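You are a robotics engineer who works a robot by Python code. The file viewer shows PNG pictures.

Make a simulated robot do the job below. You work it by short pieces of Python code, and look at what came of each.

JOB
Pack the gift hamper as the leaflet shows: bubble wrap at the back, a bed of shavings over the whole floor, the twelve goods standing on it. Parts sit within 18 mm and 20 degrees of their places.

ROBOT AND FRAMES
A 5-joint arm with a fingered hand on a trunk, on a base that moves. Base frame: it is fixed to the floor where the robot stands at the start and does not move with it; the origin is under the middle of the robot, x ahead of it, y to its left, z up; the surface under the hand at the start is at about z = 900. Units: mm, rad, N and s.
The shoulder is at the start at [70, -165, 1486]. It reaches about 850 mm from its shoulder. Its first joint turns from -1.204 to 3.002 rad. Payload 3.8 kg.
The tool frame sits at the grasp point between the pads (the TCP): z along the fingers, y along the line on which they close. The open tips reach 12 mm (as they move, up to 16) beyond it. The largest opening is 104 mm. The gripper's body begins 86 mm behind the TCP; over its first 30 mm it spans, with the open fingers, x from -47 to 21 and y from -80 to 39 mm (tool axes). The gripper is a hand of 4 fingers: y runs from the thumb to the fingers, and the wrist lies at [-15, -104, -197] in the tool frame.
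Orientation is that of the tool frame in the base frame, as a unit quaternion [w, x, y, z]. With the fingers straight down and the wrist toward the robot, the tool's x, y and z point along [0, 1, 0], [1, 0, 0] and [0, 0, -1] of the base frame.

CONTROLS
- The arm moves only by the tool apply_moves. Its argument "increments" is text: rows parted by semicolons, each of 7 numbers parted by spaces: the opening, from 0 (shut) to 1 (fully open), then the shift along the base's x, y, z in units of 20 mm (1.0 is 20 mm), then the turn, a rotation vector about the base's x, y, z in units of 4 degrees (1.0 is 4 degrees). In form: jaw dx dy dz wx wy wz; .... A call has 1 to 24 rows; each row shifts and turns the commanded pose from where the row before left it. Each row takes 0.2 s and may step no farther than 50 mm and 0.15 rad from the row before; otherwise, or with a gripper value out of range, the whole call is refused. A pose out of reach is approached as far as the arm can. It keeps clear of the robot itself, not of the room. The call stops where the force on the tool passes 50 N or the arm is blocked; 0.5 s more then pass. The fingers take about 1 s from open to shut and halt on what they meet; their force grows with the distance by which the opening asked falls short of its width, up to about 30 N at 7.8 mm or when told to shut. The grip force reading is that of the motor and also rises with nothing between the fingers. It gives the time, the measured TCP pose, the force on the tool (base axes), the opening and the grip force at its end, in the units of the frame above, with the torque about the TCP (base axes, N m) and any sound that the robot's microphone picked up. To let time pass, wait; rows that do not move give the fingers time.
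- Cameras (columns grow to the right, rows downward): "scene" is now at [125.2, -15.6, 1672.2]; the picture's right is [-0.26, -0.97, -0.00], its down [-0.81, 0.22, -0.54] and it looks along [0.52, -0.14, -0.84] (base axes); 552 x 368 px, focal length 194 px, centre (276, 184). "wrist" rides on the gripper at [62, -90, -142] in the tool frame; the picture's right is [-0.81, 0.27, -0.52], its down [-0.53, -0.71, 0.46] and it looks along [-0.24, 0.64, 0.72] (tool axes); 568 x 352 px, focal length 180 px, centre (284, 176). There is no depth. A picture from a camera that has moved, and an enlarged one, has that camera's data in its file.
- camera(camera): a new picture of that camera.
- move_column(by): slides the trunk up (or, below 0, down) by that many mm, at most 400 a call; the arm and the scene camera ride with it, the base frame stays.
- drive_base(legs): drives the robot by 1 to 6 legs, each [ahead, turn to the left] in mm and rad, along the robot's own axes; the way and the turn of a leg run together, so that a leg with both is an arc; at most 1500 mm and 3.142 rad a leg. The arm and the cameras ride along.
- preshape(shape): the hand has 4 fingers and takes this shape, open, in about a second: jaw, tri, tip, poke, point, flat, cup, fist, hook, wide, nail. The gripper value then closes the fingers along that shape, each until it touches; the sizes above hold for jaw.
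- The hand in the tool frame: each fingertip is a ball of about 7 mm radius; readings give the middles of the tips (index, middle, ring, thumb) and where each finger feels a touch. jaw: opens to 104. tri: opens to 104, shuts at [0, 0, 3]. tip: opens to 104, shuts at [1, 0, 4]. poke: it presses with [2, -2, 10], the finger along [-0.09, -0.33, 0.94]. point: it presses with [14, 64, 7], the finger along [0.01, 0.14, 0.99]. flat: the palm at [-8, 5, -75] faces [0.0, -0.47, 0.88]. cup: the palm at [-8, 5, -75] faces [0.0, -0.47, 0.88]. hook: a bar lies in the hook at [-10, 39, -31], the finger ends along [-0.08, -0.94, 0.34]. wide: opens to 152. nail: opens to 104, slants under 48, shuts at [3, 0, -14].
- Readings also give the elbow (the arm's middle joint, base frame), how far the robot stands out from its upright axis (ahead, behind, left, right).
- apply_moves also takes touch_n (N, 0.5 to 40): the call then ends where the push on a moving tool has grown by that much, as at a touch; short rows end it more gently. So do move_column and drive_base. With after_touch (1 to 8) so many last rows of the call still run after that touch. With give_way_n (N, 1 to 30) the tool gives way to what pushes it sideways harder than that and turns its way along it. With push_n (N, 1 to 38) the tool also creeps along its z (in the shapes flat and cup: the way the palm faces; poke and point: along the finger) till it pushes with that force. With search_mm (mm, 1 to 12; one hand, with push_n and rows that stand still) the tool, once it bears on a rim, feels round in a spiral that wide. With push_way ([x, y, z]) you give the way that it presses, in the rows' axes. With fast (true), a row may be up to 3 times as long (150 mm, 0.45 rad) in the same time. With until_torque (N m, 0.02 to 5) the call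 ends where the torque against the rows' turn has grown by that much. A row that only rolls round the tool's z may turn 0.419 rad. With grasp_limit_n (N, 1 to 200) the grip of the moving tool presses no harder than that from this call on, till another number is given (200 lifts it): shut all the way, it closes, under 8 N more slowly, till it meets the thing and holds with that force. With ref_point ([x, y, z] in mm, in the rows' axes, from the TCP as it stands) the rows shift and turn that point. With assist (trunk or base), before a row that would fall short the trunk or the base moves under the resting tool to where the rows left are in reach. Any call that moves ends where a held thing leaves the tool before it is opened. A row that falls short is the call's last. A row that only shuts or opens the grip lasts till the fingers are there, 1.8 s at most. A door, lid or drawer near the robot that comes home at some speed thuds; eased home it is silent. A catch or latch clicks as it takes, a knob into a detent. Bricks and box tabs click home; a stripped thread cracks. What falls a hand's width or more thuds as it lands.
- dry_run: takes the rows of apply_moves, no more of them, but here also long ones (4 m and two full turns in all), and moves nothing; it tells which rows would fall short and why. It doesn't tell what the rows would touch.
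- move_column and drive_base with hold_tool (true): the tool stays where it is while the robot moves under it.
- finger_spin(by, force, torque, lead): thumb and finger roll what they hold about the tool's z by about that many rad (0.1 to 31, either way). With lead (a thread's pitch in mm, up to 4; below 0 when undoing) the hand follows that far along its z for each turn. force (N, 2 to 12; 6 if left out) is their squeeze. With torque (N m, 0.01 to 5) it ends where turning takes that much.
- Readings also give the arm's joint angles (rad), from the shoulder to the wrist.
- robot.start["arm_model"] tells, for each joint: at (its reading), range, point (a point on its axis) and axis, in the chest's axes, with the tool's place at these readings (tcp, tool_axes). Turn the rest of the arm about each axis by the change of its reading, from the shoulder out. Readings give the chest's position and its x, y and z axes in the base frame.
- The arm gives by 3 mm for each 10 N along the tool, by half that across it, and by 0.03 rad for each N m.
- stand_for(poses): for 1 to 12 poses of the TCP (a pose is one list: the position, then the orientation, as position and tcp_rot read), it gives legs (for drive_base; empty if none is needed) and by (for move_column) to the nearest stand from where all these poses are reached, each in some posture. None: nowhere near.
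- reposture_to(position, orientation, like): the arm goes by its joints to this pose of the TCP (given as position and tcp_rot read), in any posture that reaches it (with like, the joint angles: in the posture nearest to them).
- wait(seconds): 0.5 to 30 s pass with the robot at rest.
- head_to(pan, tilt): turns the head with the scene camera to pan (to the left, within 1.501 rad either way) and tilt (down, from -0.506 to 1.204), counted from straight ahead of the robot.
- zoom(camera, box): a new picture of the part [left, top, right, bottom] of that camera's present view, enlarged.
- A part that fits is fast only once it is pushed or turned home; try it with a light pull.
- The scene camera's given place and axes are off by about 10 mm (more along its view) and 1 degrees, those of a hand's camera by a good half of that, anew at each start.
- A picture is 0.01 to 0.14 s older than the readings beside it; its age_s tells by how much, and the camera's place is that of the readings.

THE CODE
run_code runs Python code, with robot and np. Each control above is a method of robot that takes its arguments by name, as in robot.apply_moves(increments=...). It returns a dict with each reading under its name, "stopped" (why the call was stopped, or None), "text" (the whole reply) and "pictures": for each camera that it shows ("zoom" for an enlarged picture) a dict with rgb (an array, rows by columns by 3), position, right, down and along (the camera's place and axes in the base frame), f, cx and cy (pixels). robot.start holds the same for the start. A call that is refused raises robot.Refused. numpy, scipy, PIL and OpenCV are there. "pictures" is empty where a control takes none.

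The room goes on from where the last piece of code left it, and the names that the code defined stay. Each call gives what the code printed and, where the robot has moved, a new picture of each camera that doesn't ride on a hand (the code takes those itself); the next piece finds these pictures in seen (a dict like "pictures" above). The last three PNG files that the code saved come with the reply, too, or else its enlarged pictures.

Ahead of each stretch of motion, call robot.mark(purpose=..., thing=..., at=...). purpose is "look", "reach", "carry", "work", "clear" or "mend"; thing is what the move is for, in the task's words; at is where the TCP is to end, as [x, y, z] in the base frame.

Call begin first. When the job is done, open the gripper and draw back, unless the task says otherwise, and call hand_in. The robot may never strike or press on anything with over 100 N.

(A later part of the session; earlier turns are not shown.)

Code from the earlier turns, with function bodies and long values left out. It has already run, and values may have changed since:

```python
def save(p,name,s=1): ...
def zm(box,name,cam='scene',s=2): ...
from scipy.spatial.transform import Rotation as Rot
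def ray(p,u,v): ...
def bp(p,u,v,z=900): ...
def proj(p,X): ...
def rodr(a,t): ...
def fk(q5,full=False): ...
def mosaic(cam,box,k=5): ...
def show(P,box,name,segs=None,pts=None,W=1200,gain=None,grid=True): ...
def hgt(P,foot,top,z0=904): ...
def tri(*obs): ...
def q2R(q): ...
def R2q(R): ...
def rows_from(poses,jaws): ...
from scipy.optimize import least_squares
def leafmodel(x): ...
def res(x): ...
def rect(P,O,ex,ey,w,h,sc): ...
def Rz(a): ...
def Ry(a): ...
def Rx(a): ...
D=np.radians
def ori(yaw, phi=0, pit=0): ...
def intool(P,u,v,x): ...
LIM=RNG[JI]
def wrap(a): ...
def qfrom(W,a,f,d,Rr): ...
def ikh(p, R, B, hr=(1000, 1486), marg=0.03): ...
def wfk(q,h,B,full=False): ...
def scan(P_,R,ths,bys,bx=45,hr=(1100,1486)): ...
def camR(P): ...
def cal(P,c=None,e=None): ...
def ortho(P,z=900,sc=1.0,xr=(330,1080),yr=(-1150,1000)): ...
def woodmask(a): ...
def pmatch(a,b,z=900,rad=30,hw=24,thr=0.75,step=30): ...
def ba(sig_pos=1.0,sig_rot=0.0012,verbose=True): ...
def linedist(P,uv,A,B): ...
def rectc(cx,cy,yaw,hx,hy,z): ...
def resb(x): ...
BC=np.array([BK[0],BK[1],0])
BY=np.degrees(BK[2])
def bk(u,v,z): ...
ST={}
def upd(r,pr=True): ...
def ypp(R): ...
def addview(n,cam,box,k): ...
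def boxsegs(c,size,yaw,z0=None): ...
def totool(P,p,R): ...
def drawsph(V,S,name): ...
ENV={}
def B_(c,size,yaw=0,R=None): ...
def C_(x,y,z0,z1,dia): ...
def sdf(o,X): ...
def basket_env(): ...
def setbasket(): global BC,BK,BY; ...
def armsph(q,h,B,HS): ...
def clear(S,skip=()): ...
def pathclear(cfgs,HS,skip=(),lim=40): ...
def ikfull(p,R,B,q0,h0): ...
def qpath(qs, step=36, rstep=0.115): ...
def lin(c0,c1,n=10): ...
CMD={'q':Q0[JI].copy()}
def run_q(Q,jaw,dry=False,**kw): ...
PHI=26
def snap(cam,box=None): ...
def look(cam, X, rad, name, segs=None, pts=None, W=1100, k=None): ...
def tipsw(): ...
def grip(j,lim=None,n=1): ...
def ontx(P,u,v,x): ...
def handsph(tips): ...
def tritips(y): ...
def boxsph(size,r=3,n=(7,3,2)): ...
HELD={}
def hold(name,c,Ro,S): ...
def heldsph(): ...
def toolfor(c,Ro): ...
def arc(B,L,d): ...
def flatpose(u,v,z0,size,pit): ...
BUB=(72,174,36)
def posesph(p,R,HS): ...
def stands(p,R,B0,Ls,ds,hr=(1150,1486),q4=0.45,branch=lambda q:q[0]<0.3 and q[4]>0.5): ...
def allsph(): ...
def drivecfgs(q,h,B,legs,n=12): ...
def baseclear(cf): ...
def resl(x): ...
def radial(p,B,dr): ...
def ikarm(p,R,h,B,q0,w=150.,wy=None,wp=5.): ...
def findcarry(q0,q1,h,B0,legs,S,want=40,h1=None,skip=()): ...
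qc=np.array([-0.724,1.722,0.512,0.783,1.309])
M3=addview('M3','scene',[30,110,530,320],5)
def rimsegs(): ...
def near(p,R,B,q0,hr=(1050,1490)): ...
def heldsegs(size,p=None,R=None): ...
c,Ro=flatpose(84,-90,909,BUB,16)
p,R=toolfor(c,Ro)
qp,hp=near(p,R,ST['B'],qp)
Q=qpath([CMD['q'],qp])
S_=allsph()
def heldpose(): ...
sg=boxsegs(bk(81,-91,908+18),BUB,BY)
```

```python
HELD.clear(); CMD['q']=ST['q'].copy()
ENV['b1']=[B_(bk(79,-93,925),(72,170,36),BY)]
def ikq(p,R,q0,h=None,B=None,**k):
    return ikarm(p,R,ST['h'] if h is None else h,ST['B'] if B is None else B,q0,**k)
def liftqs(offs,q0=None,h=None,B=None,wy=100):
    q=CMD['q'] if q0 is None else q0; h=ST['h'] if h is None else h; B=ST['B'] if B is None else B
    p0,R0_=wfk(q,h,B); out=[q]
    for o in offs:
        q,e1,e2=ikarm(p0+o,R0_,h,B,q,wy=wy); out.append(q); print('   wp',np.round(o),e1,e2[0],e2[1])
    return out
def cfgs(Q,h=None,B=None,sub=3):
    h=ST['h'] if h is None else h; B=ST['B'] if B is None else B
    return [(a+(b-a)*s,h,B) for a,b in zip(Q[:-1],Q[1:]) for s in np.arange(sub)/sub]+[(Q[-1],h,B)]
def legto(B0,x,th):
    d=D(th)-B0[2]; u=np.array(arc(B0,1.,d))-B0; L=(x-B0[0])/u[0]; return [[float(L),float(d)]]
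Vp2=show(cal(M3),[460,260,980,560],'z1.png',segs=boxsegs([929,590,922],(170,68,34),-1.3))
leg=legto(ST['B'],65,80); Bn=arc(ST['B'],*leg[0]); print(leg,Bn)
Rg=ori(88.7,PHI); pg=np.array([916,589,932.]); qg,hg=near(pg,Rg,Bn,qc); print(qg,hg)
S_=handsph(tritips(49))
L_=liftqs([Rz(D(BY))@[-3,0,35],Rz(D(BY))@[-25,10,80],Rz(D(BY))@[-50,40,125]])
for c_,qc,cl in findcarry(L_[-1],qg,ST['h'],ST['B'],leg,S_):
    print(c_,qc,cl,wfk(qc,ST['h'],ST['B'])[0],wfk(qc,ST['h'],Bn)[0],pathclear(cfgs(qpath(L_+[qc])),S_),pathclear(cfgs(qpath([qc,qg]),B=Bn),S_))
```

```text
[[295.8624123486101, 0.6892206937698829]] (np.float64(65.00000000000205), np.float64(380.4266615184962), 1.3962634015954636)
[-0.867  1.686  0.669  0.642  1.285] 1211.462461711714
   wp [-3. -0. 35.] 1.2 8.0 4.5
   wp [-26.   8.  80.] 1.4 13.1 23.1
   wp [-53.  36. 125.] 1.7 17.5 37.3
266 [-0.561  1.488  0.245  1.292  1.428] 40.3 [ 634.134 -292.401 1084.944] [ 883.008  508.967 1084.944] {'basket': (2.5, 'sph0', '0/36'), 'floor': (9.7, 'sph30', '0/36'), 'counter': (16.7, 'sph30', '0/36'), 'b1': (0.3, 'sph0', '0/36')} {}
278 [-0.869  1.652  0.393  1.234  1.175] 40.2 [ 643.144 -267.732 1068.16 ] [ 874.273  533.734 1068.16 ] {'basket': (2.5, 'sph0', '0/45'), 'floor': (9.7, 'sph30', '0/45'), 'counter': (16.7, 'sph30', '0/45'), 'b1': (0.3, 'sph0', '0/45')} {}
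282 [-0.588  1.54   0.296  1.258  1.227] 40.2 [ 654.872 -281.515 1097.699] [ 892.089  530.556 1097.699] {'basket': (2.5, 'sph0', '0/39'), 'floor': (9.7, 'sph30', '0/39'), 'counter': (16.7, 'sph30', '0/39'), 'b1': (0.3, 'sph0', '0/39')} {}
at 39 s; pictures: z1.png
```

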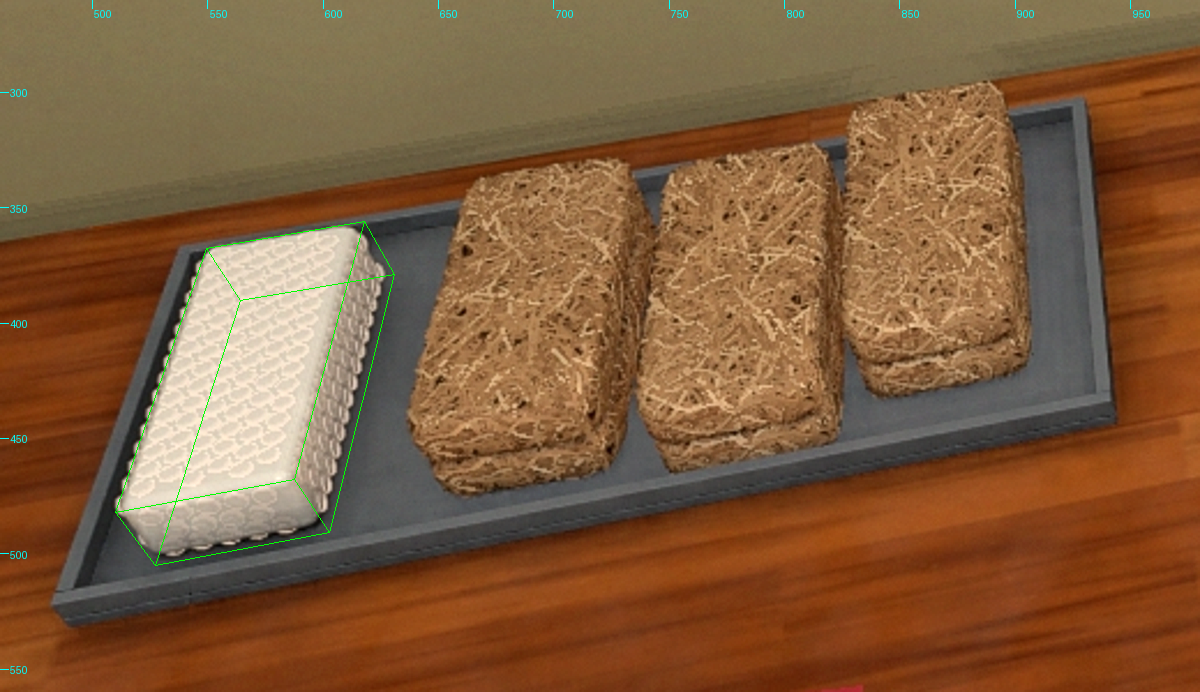

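```python
def curve(q0,q1,up0=(0,0,0),up1=(0,0,0),B=None,n=14,wo=1.0):
    # joint path whose TCP follows a Bezier curve: leaves along up0, arrives from up1
    B=ST['B'] if B is None else B
    (p0,R0_),(p1,R1_)=wfk(q0,0,B),wfk(q1,0,B); up0=np.array(up0,float); up1=np.array(up1,float)
    out=[q0]; ss=np.linspace(0,1,n+1)
    P=[p0,p0+up0 if up0.any() else p0+(p1+up1-p0)/3,p1+up1 if up1.any() else p1+(p0+up0-p1)/3,p1]
    bez=lambda s:(1-s)**3*P[0]+3*s*(1-s)**2*P[1]+3*s*s*(1-s)*P[2]+s**3*P[3]
    pts=np.array([bez(s) for s in ss]); al=np.r_[0,np.cumsum(np.linalg.norm(np.diff(pts,axis=0),axis=1))]; al/=max(al[-1],1e-9)
    corr=np.zeros(5)
    for s,pt,a in list(zip(ss,pts,al))[1:-1]:
        qr=q0+(q1-q0)*a
        w0=wo*150*np.exp(-np.linalg.norm(pt-p0)/40)*up0.any(); w1=wo*150*np.exp(-np.linalg.norm(pt-p1)/40)*up1.any()
        def res(q):
            p_,R_=wfk(q,0,B)
            return np.r_[(p_-pt)*2,(q-qr)*60,Rot.from_matrix(R_@R0_.T).as_rotvec()*w0,Rot.from_matrix(R_@R1_.T).as_rotvec()*w1]
        x=least_squares(res,np.clip(qr+corr,LIM[:,0]+.031,LIM[:,1]-.031),bounds=(LIM[:,0]+.03,LIM[:,1]-.03)).x; corr=x-qr; out.append(x)
    return out+[q1]
qc=np.array([-0.869,1.652,0.393,1.234,1.175])
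for qc in (np.array([-0.869,1.652,0.393,1.234,1.175]),np.array([-0.8,1.75,1.05,0.4,1.3]),np.array([-0.8,1.75,0.8,0.7,1.3])):
    Q=qpath(curve(CMD['q'],qc,up0=Rz(D(BY))@[-15,0,130]))
    print(len(Q),wfk(qc,ST['h'],ST['B'])[0],pathclear(cfgs(Q)[2:],S_),pathclear(drivecfgs(qc,ST['h'],ST['B'],leg),S_,lim=80))
print(Q.round(2))
```

```text
13 [ 643.151 -267.733 1068.132] {'basket': (3.8, 'sph0', '0/34'), 'floor': (16.1, 'sph30', '0/34'), 'counter': (23.1, 'sph30', '0/34'), 'b1': (4.0, 'sph0', '0/34')} {'basket': (49.2, 'sph0', '2/12'), 'leaflet': (40.2, 'sph30', '6/12')}
14 [ 711.246 -110.887 1009.043] {'basket': (4.0, 'sph0', '0/37'), 'floor': (19.4, 'sph30', '0/37'), 'counter': (26.4, 'sph30', '0/37'), 'b1': (6.4, 'sph0', '0/37')} {'basket': (-8.9, 'sph30', '1/12'), 'leaflet': (34.7, 'sph10', '3/12'), 'C': (47.3, 'sph30', '7/12'), 'B': (46.9, 'sph30', '8/12'), 'A': (46.9, 'sph30', '9/12'), 'bub2': (54.9, 'sph30', '11/12'), 'stapler': (38.2, 'sph0', '12/12')}
13 [ 716.186 -159.713 1048.331] {'basket': (4.0, 'sph0', '0/34'), 'floor': (18.7, 'sph30', '0/34'), 'counter': (25.7, 'sph30', '0/34'), 'b1': (5.9, 'sph0', '0/34')} {'basket': (27.3, 'sph30', '1/12'), 'leaflet': (26.6, 'sph10', '3/12')}
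[[-0.64  1.34  0.74 -0.02  1.45]
 [-0.71  1.38  0.71  0.06  1.52]
 [-0.77  1.43  0.66  0.21  1.55]
 [-0.79  1.46  0.59  0.36  1.55]
 [-0.81  1.49  0.53  0.51  1.52]
 [-0.81  1.52  0.48  0.66  1.5 ]
 [-0.8   1.55  0.47  0.77  1.48]
 [-0.78  1.58  0.49  0.84  1.45]
 [-0.76  1.61  0.54  0.85  1.42]
 [-0.75  1.64  0.61  0.84  1.39]
 [-0.76  1.67  0.69  0.79  1.35]
 [-0.78  1.73  0.78  0.72  1.31]
 [-0.8   1.75  0.8   0.7   1.3 ]]
at 39 s; pictures: none, as the robot has not moved
```

```python
qc=np.array([-0.8,1.77,0.68,0.85,1.3])
Q=qpath(curve(CMD['q'],qc,up0=Rz(D(BY))@[-15,0,130]))
c1_=pathclear(cfgs(Q)[2:],S_); c2_=pathclear(drivecfgs(qc,ST['h'],ST['B'],leg,20),S_,lim=80); print(c1_,c2_,run_q(Q,0.78,dry=True))
assert min(v[0] for v in c2_.values())>22
r=run_q(Q,0.78)
Vb=look('scene',bk(60,-60,930),200,'z2.png',boxsegs(bk(79,-93,925),(72,170,34),BY)+rimsegs())
if not r['stopped']:
    robot.mark(purpose='reach',thing='bubble wrap',at=pg.round().tolist())
    r=upd(robot.drive_base(legs=leg))
    qg,hg=near(pg,Rg,ST['B'],qg); print(qg,hg)
    Q=qpath([CMD['q'],qg]); print(pathclear(cfgs(Q)+lin((qg,ST['h'],ST['B']),(qg,hg,ST['B'])),handsph(tritips(54))))
    r=run_q(Q,0.9)
    sg=boxsegs([930,590,923],(170,68,34),-1.3)
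    Va=look('wrist',[900,590,940],120,'z1.png',sg,tipsw())
```

```text
{'basket': (4.0, 'sph0', '0/34'), 'floor': (18.1, 'sph30', '0/34'), 'counter': (25.1, 'sph30', '0/34'), 'b1': (5.5, 'sph0', '0/34')} {'basket': (56.5, 'sph30', '1/20'), 'leaflet': (29.5, 'sph10', '6/20')} every row is in reach
fingertips at the last pose, as now bent (base frame): [[736.0, -129.0, 1073.0], [749.0, -138.0, 1079.0], [716.0, -184.0, 1139.0], [695.0, -217.0, 1071.0]]
t 42.0 stop None p [ 716.7 -175.6 1077.5] ypp [58.9 20.1  4.2] F [0.1, 0.1, -0.5] gap 81.0 0.0 B [-78.9 128.4  40.5] h 1313.7 q [-0.796  1.768  0.675  0.857  1.299] fkerr [-0.3  0.1 -1.6]
   > joints allow a turn about the tool's z of: [0.0, 0.0]
t 44.7 stop None p [ 868.4  661.2 1077.9] ypp [99.2 20.1  3.9] F [-0.4, -0.6, -0.4] gap 81.0 0.1 B [ 62.8 381.2  80.7] h 1312.3 q [-0.798  1.768  0.675  0.857  1.299] fkerr [ 1.6 -1.3  0.8]
[-0.867  1.674  0.639  0.664  1.282] 1210.2380737107778
{'bub2': (7.4, 'sph4', '23/23'), 'A': (20.5, 'sph33', '23/23'), 'counter': (18.0, 'sph0', '23/23')}
t 46.1 stop None p [ 916.1  588.2 1034.4] ypp [88.6 25.7  0.1] F [1.3, 0.4, -0.3] gap 93.3 0.1 B [ 63.8 380.4  80.7] h 1312.4 q [-0.866  1.672  0.639  0.667  1.285] fkerr [-0.1  0.1  0.6]
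   > joints allow a turn about the tool's z of: [0.0, 0.0]
at 46 s; pictures: scene, z2.png, z1.png
```

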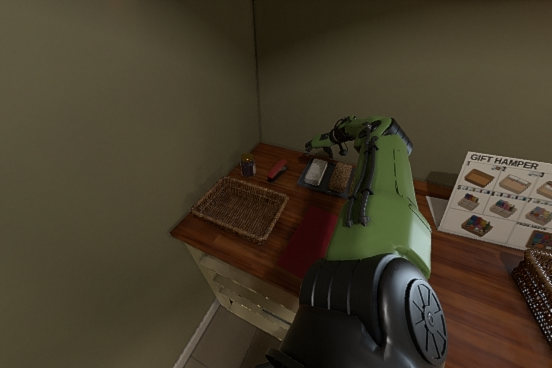

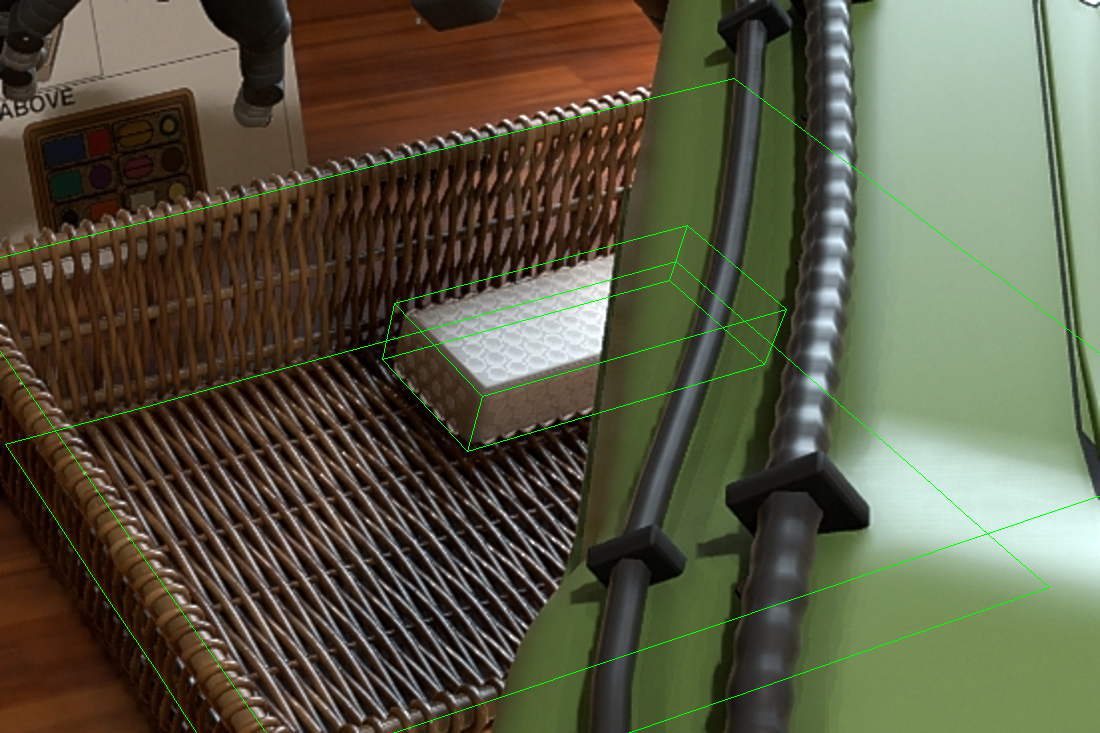

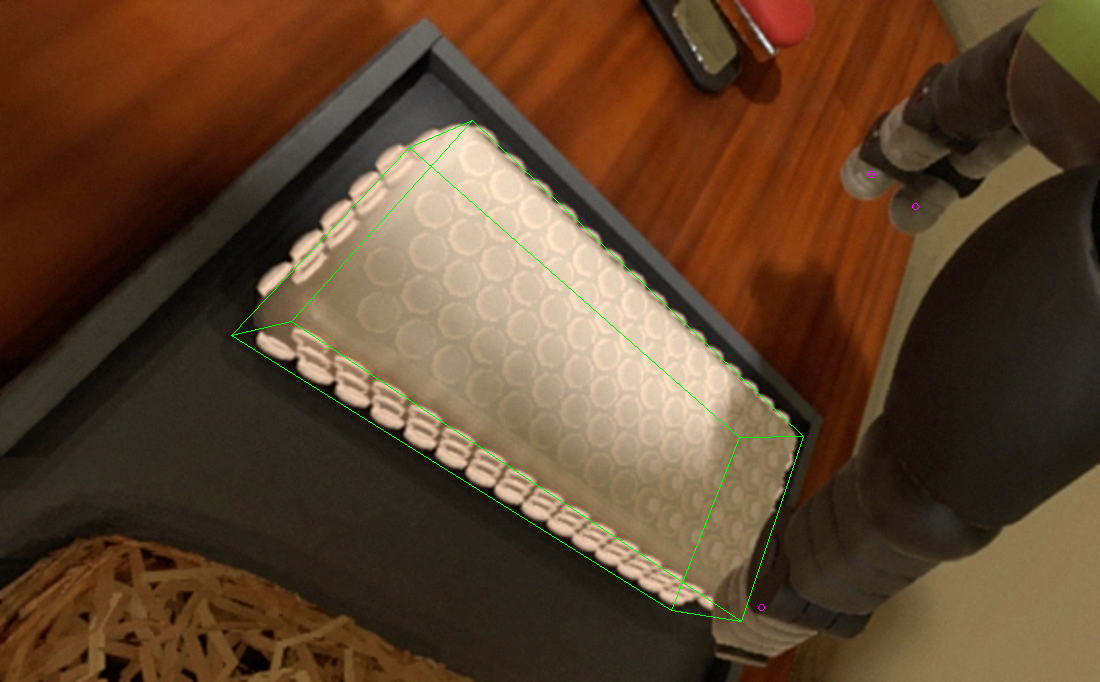

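```python
def down_to(z,touch=5,fast_to=25):
    # the trunk sinks: briskly till near, then feeling
    if ST['p'][2]-z>fast_to+40: upd(robot.move_column(by=float(z+fast_to-ST['p'][2])),False)
    return upd(robot.move_column(by=float(z-ST['p'][2]),touch_n=touch))
r=upd(robot.move_column(by=float(933.5-ST['p'][2])))
r=grip(0,10)
Va=look('wrist',[900,590,940],120,'z1.png',sg,tipsw())
BUB=(72,171,36)
hold('bub2',[929.5,ST['p'][1]+1,924],Rz(D(ypp(ST['R'])[0])),boxsph(BUB,3,(3,7,2))); del ENV['bub2']; print(HELD['c'])
c,Ro=flatpose(85,89,908,BUB,16); p,R=toolfor(c,Ro)
print(clear(posesph(p,R,allsph())))
for L,d,B,q,h in stands(p,R,ST['B'],range(-250,1,50),range(-55,-19,5),hr=(1230,1400)): print(L,d,np.round(B[:2]),q.round(2),round(h),pathclear([(q,h,B)],allsph(),lim=15))
```

```text
t 47.8 stop None p [916.2 591.4 945.9] ypp [89.2 26.7 -1.7] F [-1.6, 1.0, 19.0] gap 98.8 0.1 B [ 58.7 379.1  80.8] h 1211.5 q [-0.904  1.707  0.623  0.667  1.312] fkerr [1.2 0.4 5.3]
   > touch: [-, -, -, [-8.7, -61.9, 3.7]]
t 51.7 stop None p [915.9 591.1 942.6] ypp [89.2 26.6 -1.7] F [-3.0, 2.6, 16.4] gap 51.4 9.9 B [ 59.3 379.4  80.7] h 1211.3 q [-0.899  1.703  0.625  0.667  1.306] fkerr [0.5 0.4 2.9]
   > mean force: [-2.69, 2.22, 17.26]
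   > touch: [[8.6, 0.5, 4.4], [-8.1, 0.1, 3.9], -, [-8.7, -64.8, 2.4]]
   > joints allow a turn about the tool's z of: [0.0, 0.0]
   tips [[7.7, 5.8, 4.3], [-7.9, 4.9, 3.2], [-24.9, -7.1, -61.3], [-12.4, -64.2, -1.4]]
[-3.815  1.858 22.67 ]
{'basket': (9.1, 81), 'floor': (1.7, 65), 'counter': (8.7, 65), 'wall': (385.4, 69), 'leaflet': (119.2, 105), 'sill': (314.3, 70), 'basket2': (700.4, 64), 'jam': (975.3, 64), 'stapler': (868.0, 64), 'goods': (278.8, 66), 'A': (584.6, 105), 'B': (491.2, 105), 'C': (421.0, 105), 'b1': (11.5, 65)}
-250 -45 [-69. 172.] [-0.95  1.66  1.4  -0.62  1.85] 1332 {'basket': (9.1, 'sph105', '0/0'), 'floor': (2.0, 'sph101', '0/0'), 'counter': (9.0, 'sph101', '0/0'), 'b1': (11.4, 'sph65', '0/0')}
-200 -55 [-56. 225.] [-1.    1.87  1.39 -0.52  1.94] 1293 {'basket': (9.1, 'sph105', '0/0'), 'floor': (2.0, 'sph101', '0/0'), 'counter': (9.0, 'sph101', '0/0'), 'b1': (11.4, 'sph65', '0/0')}
-200 -50 [-50. 219.] [-0.84  1.61  1.39 -0.54  1.69] 1320 {'basket': (9.1, 'sph105', '0/0'), 'floor': (2.0, 'sph101', '0/0'), 'counter': (9.0, 'sph101', '0/0'), 'b1': (11.4, 'sph65', '0/0')}
-150 -55 [-27. 264.] [-0.79  1.61  1.38 -0.47  1.6 ] 1307 {'basket': (9.1, 'sph105', '0/0'), 'floor': (2.0, 'sph101', '0/0'), 'counter': (9.0, 'sph101', '0/0'), 'b1': (11.4, 'sph65', '0/0')}
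-100 -55 [  2. 302.] [-0.53  1.28  1.23 -0.35  1.19] 1361 {'basket': (9.1, 'sph105', '0/0'), 'floor': (1.9, 'sph101', '0/0'), 'counter': (8.9, 'sph101', '0/0'), 'b1': (11.4, 'sph65', '0/0')}
at 52 s; pictures: scene, z1.png
```

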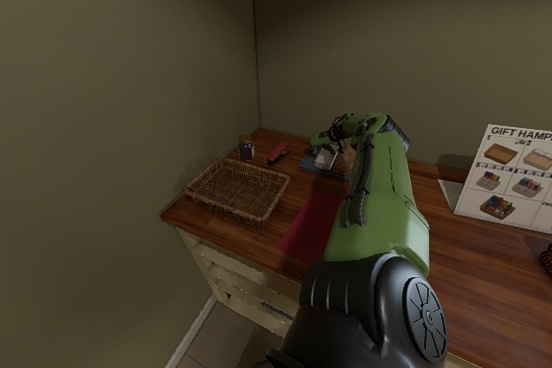

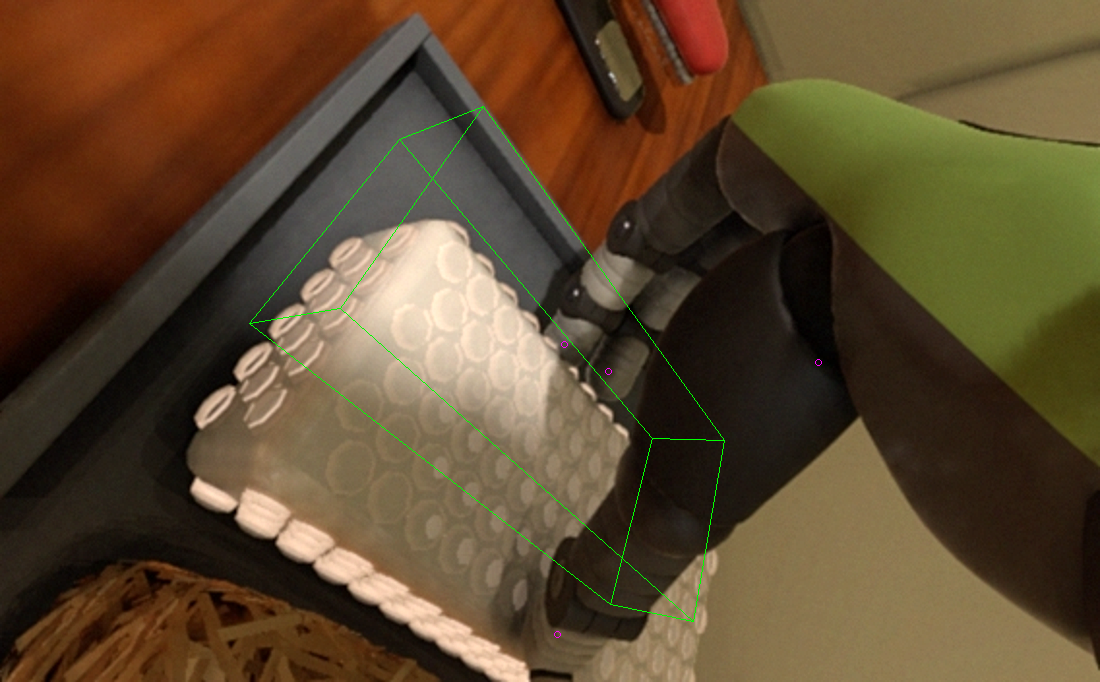

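```python
HELD.clear()
sgA=boxsegs([927,469,937],(175,75,22),-1)
Vb=look('scene',[920,540,950],120,'z2.png',sg+sgA,tipsw())
Wn=snap('wrist'); show(Wn,[0,0,568,352],'z1.png',pts=tipsw(),grid=False)
print(tipsw(),ST['p']+ST['R']@[-8.7,-64.8,2.4])
```

```text
[array([911.095, 596.835, 935.154]), array([924.525, 595.787, 943.149]), array([ 910.553,  585.894, 1008.724]), array([924.638, 526.846, 951.109])] [923.013 526.155 946.071]
at 52 s; pictures: z2.png, z1.png
```

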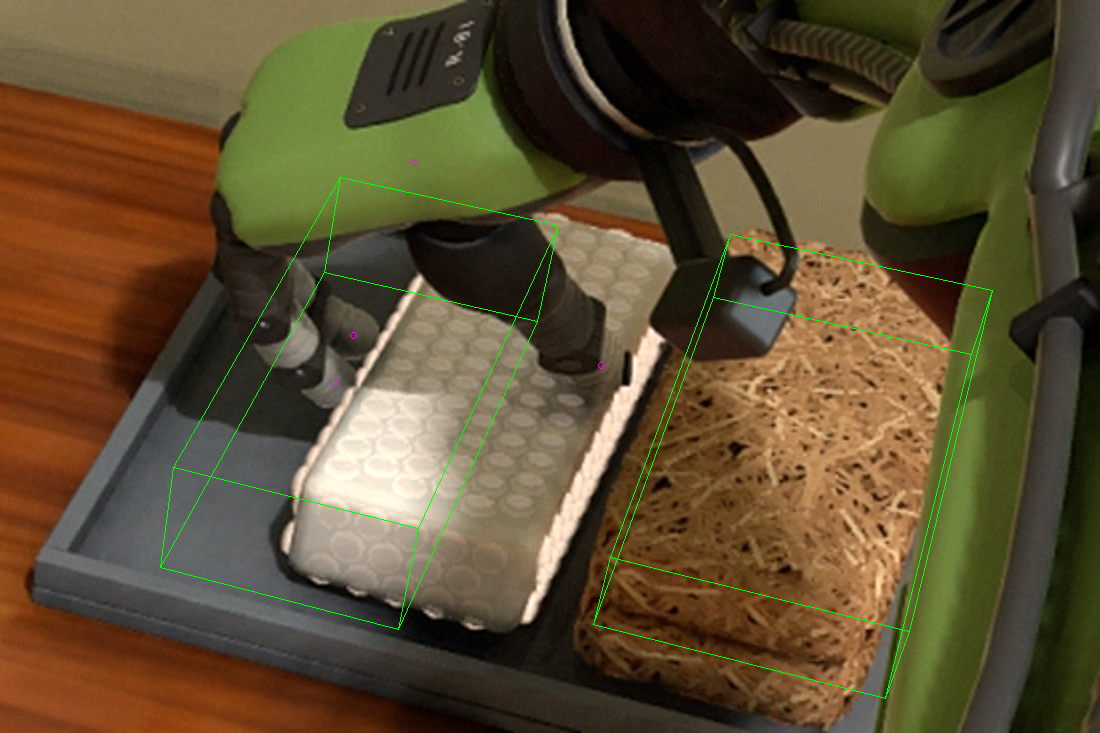

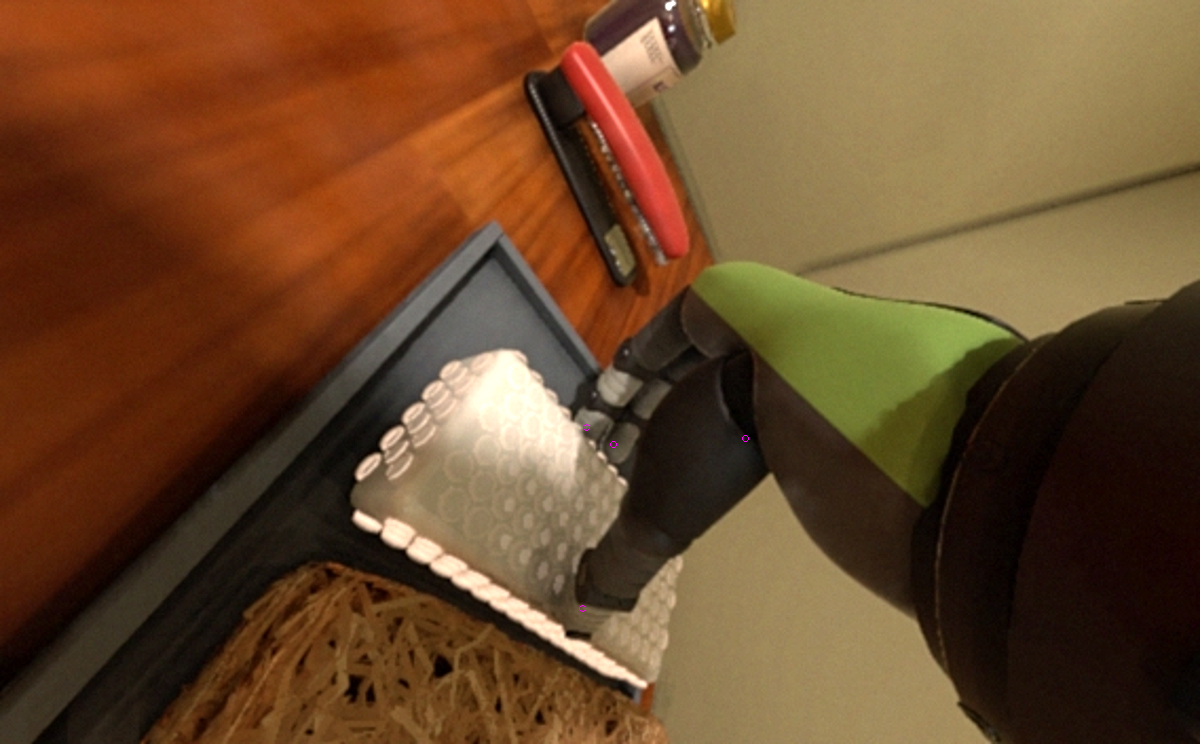

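```python
def cmdpose():
    t=robot.dry_run(increments='0 0 0 0 0 0 0')['fingertips at the last pose, as now bent (base frame)']
    return np.mean(np.array(t)-[ST['R']@np.array(x) for x in ST['fingertips']],0)
print(cmdpose(),wfk(CMD['q'],ST['h'],ST['B'])[0])
L_=liftqs([[0,0,2],[0,0,4],[0,7,4],[0,15,4],[0,23,4]])
print(run_q(L_,0.9,dry=True))
```

```text
[916.447 587.759 932.816] [912.484 587.376 933.365]
   wp [0 0 2] 0.0 0.2 0.2
   wp [0 0 4] 0.0 0.3 0.4
   wp [0 7 4] 0.0 0.1 -0.1
   wp [ 0 15  4] 0.1 0.6 -0.8
   wp [ 0 23  4] 0.1 1.2 -1.5
every row is in reach
fingertips at the last pose, as now bent (base frame): [[911.0, 618.0, 930.0], [924.0, 616.0, 938.0], [910.0, 604.0, 1003.0], [923.0, 547.0, 944.0]]
at 52 s; pictures: scene
```

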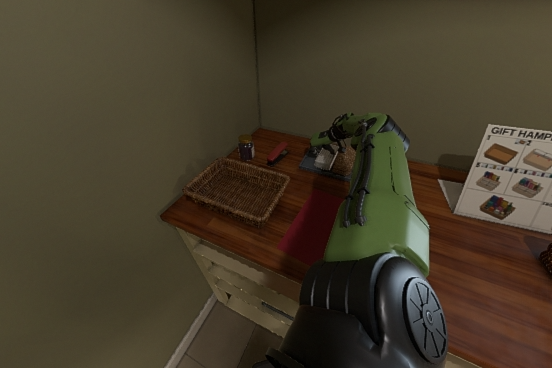

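```python
robot.mark(purpose='mend',thing='bubble wrap',at=[916,610,939])
L_=liftqs([[0,0,3],[0,0,6],[0,0,6],[0,6,6],[0,13,6],[0,20,6]])
r=run_q(L_,0.9); print(r['fingertips'])
Vb=look('scene',[920,560,950],120,'z2.png',sg+sgA,tipsw())
Wn=snap('wrist'); show(Wn,[0,0,568,352],'z1.png',pts=tipsw(),grid=False);
```

```text
wp [0 0 3] 0.0 0.2 0.3
   wp [0 0 6] 0.0 0.4 0.6
   wp [0 0 6] 0.0 0.4 0.6
   wp [0 6 6] 0.0 0.1 0.1
   wp [ 0 13  6] 0.0 0.3 -0.4
   wp [ 0 20  6] 0.1 0.8 -1.0
t 53.4 stop None p [918.  606.1 948.7] ypp [88.6 27.6 -1.4] F [1.9, -4.3, 17.5] gap 98.8 0.0 B [ 61.  379.9  80.7] h 1211.6 q [-0.906  1.733  0.653  0.618  1.337] fkerr [ 0.5 -1.8  3.4]
   > touch: [-, -, -, [0.2, -65.1, 2.7]]
   > joints allow a turn about the tool's z of: [0.0, 0.0]
[[8.5, 54.6, 3.7], [-7.9, 53.2, 4.1], [-24.6, -6.4, -55.8], [-1.8, -64.8, -1.4]]
at 54 s; pictures: scene, z2.png, z1.png
```

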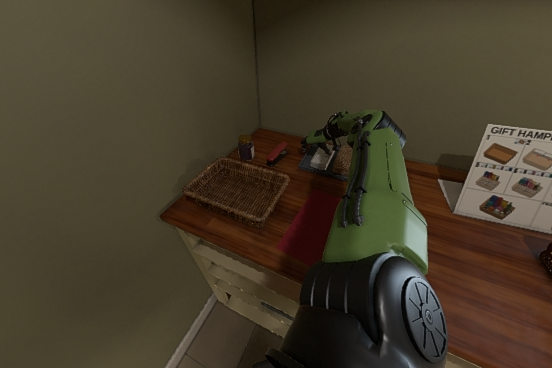

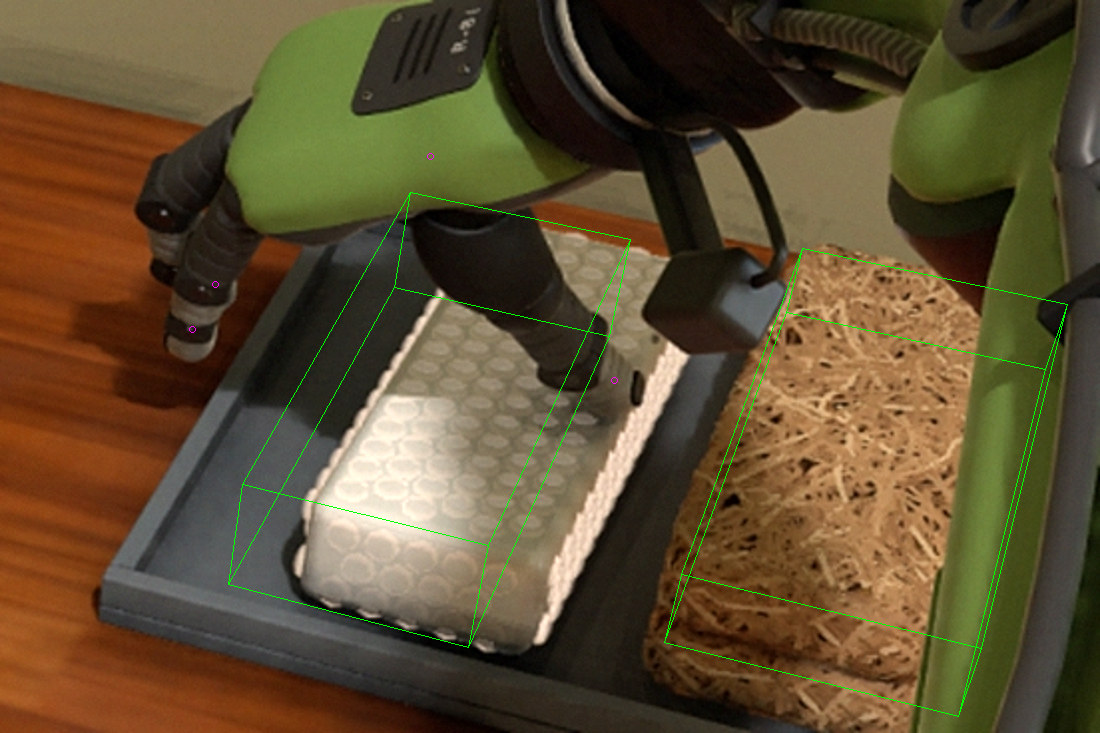

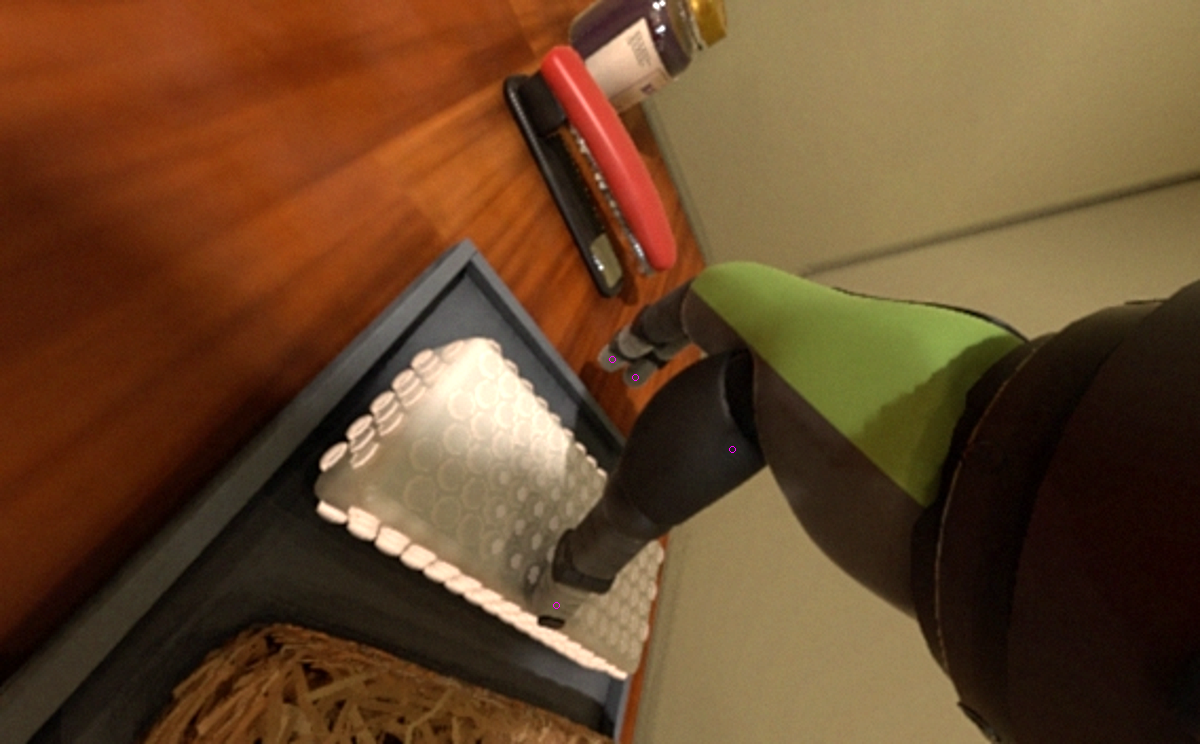

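```python
pc0=cmdpose(); print(pc0)
L_=liftqs([[0,6,0],[0,11,0],[0,11,10],[0,10,24],[0,-8,32],[0,-24,32],[0,-29.5,32]])
r=run_q(L_,0.9); print(r['fingertips'])
sg=boxsegs([931,578,925],(170,68,36),-1.3)
Vb=look('scene',[920,560,950],120,'z2.png',sg+sgA,tipsw())
Va=look('wrist',[900,570,940],120,'z1.png',sg,tipsw())
```

```text
[916.155 608.052 939.272]
   wp [0 6 0] 0.1 0.4 -0.6
   wp [ 0 11  0] 0.1 0.8 -1.1
   wp [ 0 11 10] 0.0 0.1 0.1
   wp [ 0 10 24] 0.1 1.1 1.5
   wp [ 0 -8 32] 0.3 2.5 3.3
   wp [  0 -24  32] 0.3 3.2 4.2
   wp [  0. -30.  32.] 0.3 3.4 4.4
t 55.7 stop None p [917.4 579.5 971.3] ypp [92.2 23.4  0.5] F [0.5, 0.5, -0.5] gap 98.8 0.0 B [ 64.5 380.5  80.8] h 1212.4 q [-0.86   1.698  0.489  0.89   1.283] fkerr [-0.4 -0.3 -1.7]
   > joints allow a turn about the tool's z of: [0.0, 0.0]
[[8.5, 54.6, 3.7], [-7.9, 53.2, 4.1], [-24.6, -6.4, -55.8], [0.3, -58.8, 2.0]]
at 56 s; pictures: scene, z2.png, z1.png
```

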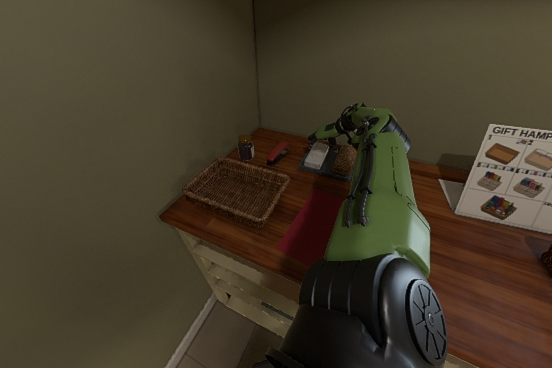

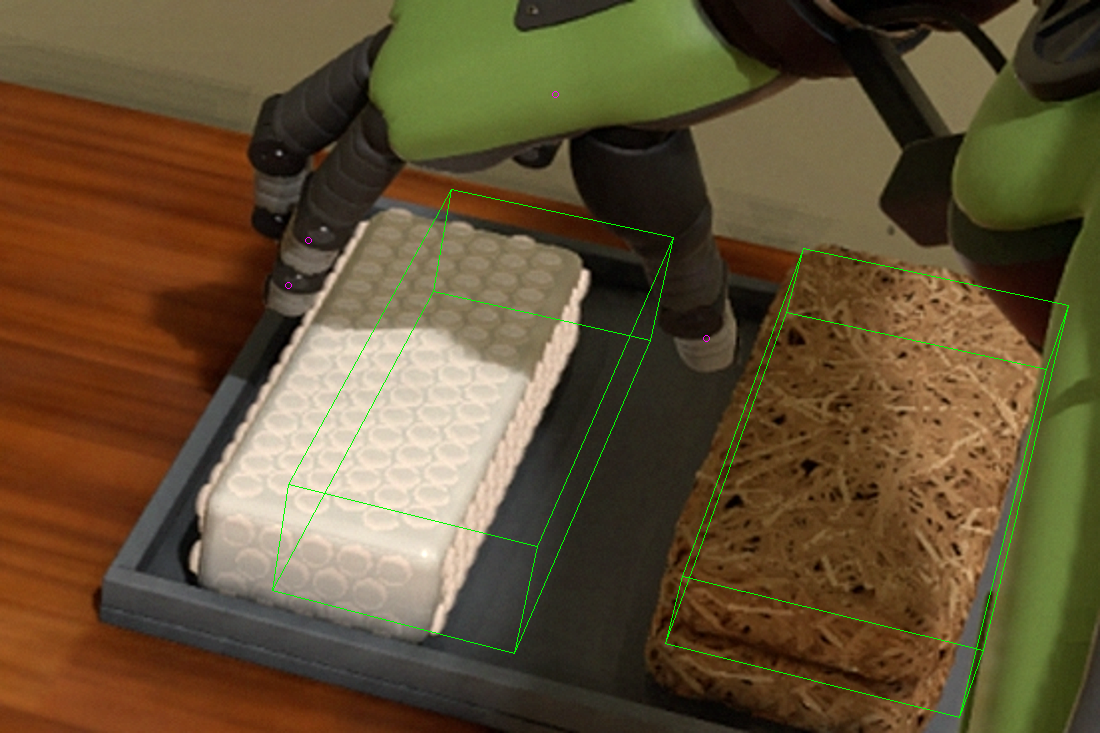

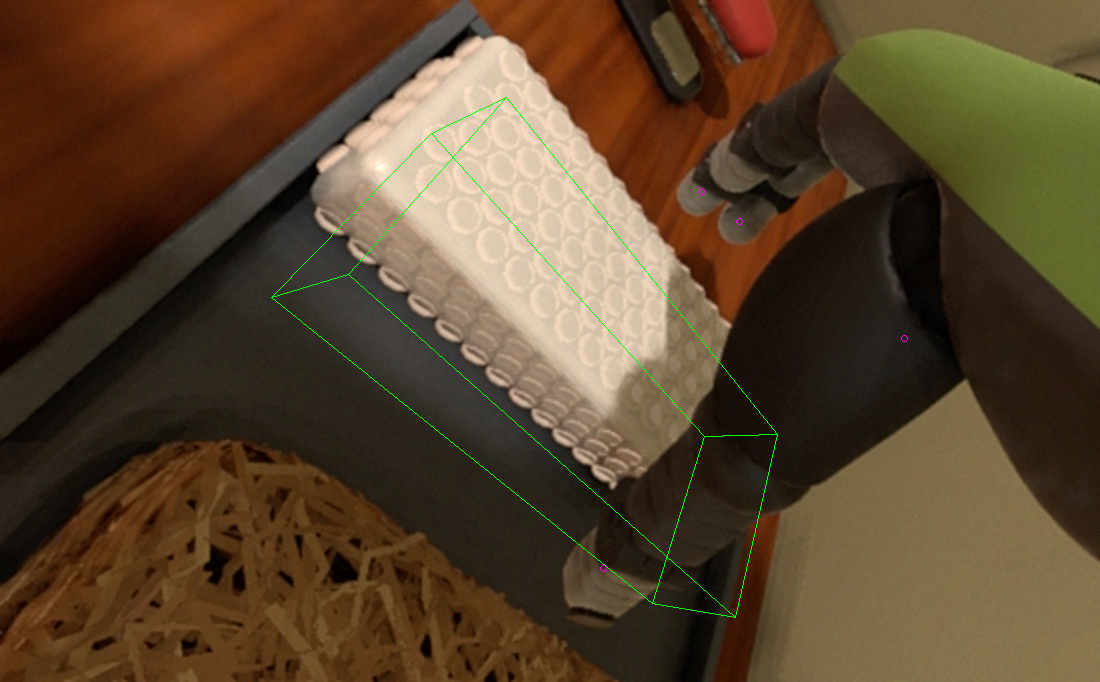

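```python
print([bp(Vb,u,v,941) for u,v in [(205,500),(440,560),(588,265),(375,208)]],[bp(Va,u,v,941) for u,v in [(365,165),(505,35)]])
print('rim',tri((Vb,(103,575)),(Va,(470,0))))
sg=boxsegs([923,602,925],(170,68,36),-1.5)
show(Vb,[0,0,1100,733],'z1.png',segs=sg,grid=False,W=1000);show(Va,[0,0,1100,682],'z2.png',segs=sg,grid=False,W=1000);
```

```text
[array([833.703, 633.029, 941.   ]), array([832.076, 568.381, 941.   ]), array([993.176, 562.917, 941.   ]), array([1000.345,  629.502,  941.   ])] [array([832.917, 568.559, 941.   ]), array([835.496, 631.724, 941.   ])]
rim (array([825.123, 656.916, 914.894]), [0.2, 0.2])
at 56 s; pictures: z1.png, z2.png
```

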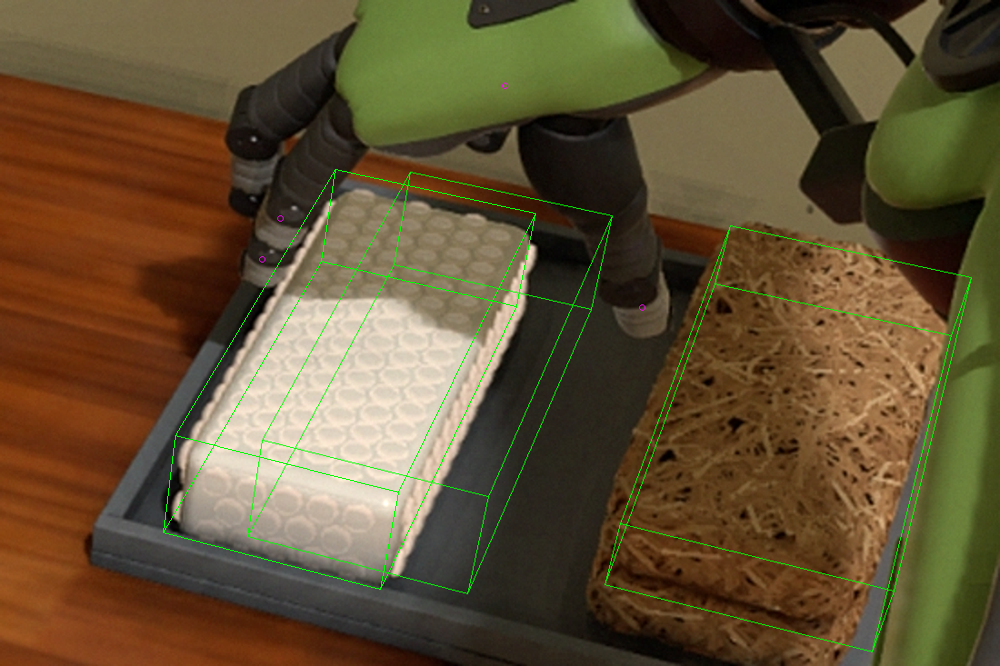

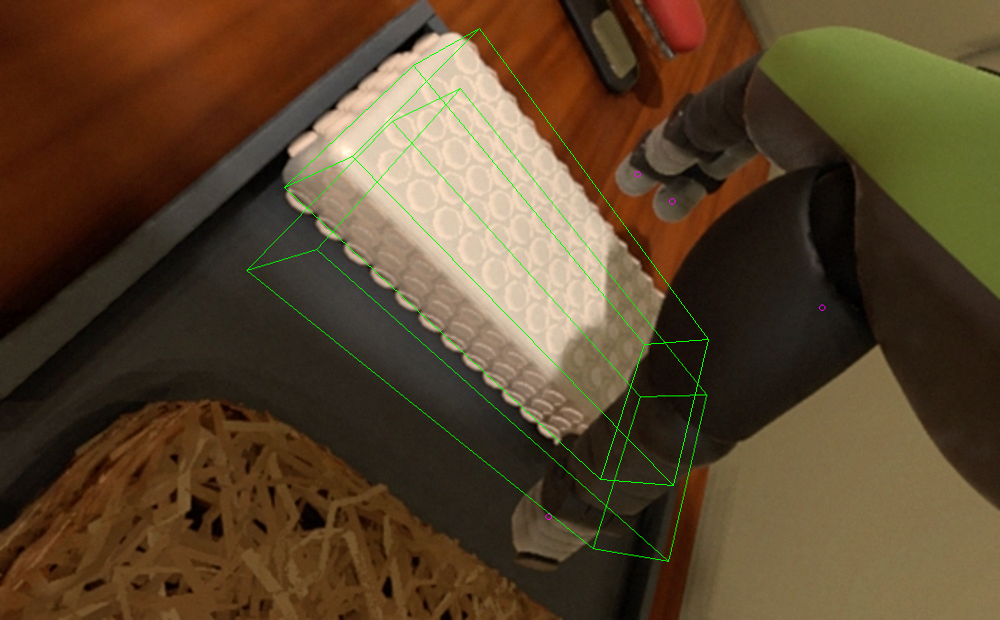

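```python
ENV['bub2']=[B_([916,599,925],(171,70,36),-1.5)]
ENV['trayrim']=[B_([930,652,907],(220,8,16),-1)]
pg=np.array([906,599.5,934.]); Rg=ori(88.5,PHI)
qg,e1,e2=ikq(pg,Rg,qg); print(qg,e1,e2,ypp(wfk(qg,0,ST['B'])[1]))
q1_,_,_=ikq(pg+[0,0,27],Rg,qg); q2_,_,_=ikq(pg+[0,0,12],Rg,qg)
Q=qpath([CMD['q'],q1_,q2_,qg],step=16); print(len(Q),pathclear(cfgs(Q),handsph(ST['fingertips'])))
robot.mark(purpose='mend',thing='bubble wrap',at=pg.round().tolist())
r=run_q(Q,0.9,touch_n=4)
sg=boxsegs([916,599,925],(170,68,36),-1.5)
Vb=look('scene',[920,590,950],110,'z2.png',sg,tipsw())
```

```text
[-0.875  1.691  0.653  0.693  1.311] 0.3 (np.float64(2.3), np.float64(1.3)) [89.8 23.7  0.1]
6 {'A': (18.3, 'sph30', '0/15'), 'bub2': (8.8, 'sph4', '15/15'), 'trayrim': (5.2, 'sph0', '15/15'), 'counter': (20.2, 'sph0', '15/15')}
t 58.3 stop None p [904.5 600.7 932.1] ypp [90.  23.3  0.3] F [-0.5, -0.2, -0.3] gap 91.8 0.0 B [ 63.6 379.1  80.7] h 1208.2 q [-0.867  1.689  0.646  0.712  1.307] fkerr [ 0.3  2.1 -0. ]
   > joints allow a turn about the tool's z of: [0.0, 0.0]
at 58 s; pictures: scene, z2.png
```

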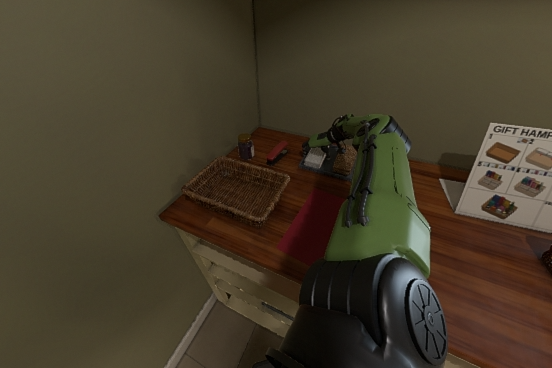

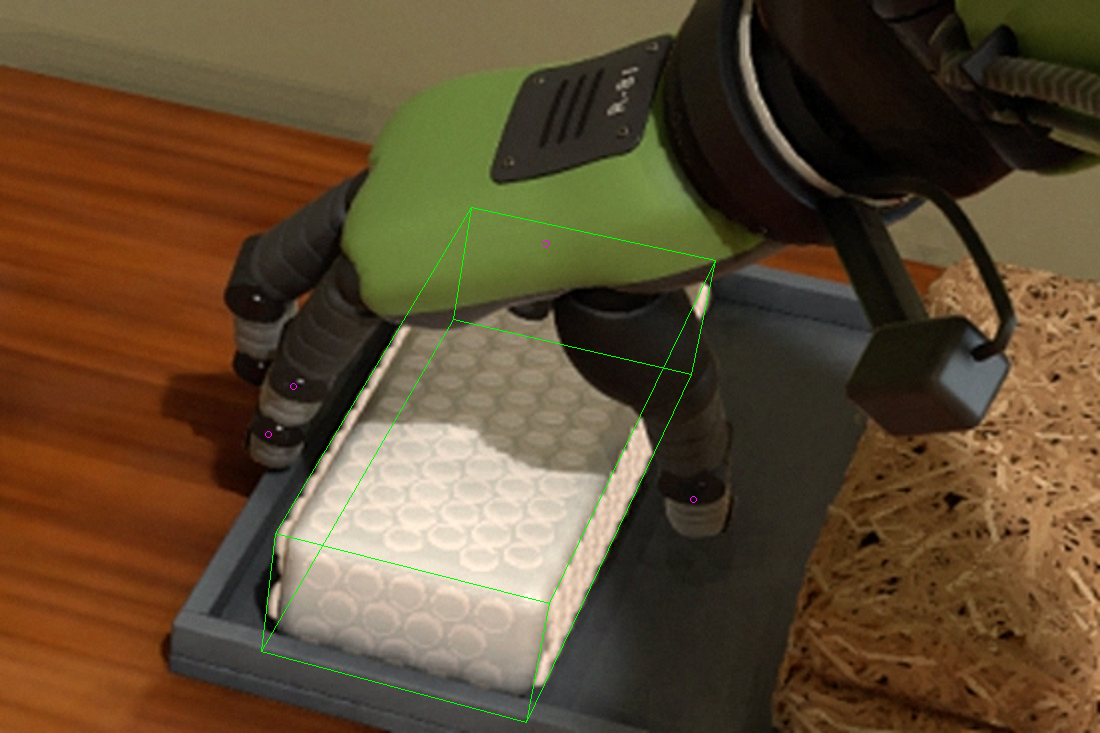

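```python
r=grip(0,10)
hold('bub2',[917.5,ST['p'][1]+0.7,925],Rz(D(ypp(ST['R'])[0])),boxsph(BUB,3,(3,7,2))); del ENV['bub2']; print(HELD['c'])
Va=look('wrist',ST['p'],120,'z1.png',heldsegs(BUB),tipsw())
c,Ro=flatpose(85,89,908,BUB,16); p,R=toolfor(c,Ro)
for L,d,B,q,h in stands(p,R,ST['B'],range(-200,1,40),range(-60,-29,5),hr=(1230,1400)): print(L,d,np.round(B[:2]),q.round(2),round(h),pathclear([(q,h,B)],allsph(),lim=15)['basket'])
```

```text
t 60.0 stop None p [904.5 600.7 932.2] ypp [90.  23.3  0.3] F [-0.1, -0.3, 0.2] gap 65.9 10.4 B [ 63.5 379.2  80.7] h 1208.2 q [-0.867  1.689  0.646  0.712  1.307] fkerr [0.4 2.1 0.1]
   > mean force: [0.1, 0.23, 0.0]
   > touch: [[8.8, 38.2, 4.2], [-8.7, 36.9, 3.4], -, [0.0, -33.5, 2.7]]
   > joints allow a turn about the tool's z of: [0.0, 0.0]
   tips [[8.1, 43.4, 3.9], [-9.5, 42.6, 4.7], [-24.3, -6.7, -60.2], [0.6, -40.1, 3.2]]
[-9.089  0.619 11.762]
-200 -60 [-57. 231.] [-0.93  1.96  1.4  -0.43  1.96] 1241 (3.1, 'sph63', '0/0')
-200 -55 [-52. 225.] [-0.83  1.74  1.41 -0.46  1.77] 1271 (3.1, 'sph63', '0/0')
-200 -50 [-46. 219.] [-0.63  1.41  1.34 -0.46  1.43] 1323 (3.1, 'sph63', '0/0')
-160 -60 [-33. 261.] [-0.81  1.79  1.41 -0.4   1.76] 1251 (3.1, 'sph63', '0/0')
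-160 -55 [-29. 256.] [-0.68  1.53  1.36 -0.41  1.51] 1297 (3.1, 'sph63', '0/0')
-120 -60 [ -9. 290.] [-0.7   1.61  1.37 -0.35  1.55] 1273 (3.1, 'sph63', '0/0')
-120 -55 [ -6. 287.] [-0.5   1.28  1.22 -0.3   1.21] 1345 (3.1, 'sph63', '0/0')
-80 -60 [ 15. 320.] [-0.59  1.43  1.28 -0.27  1.33] 1307 (3.1, 'sph63', '0/0')
-40 -60 [ 39. 350.] [-0.48  1.27  1.14 -0.15  1.14] 1349 (3.1, 'sph63', '0/0')
0 -60 [ 64. 379.] [-0.41  1.16  0.97  0.    1.01] 1382 (3.1, 'sph63', '0/0')
at 60 s; pictures: scene, z1.png
```

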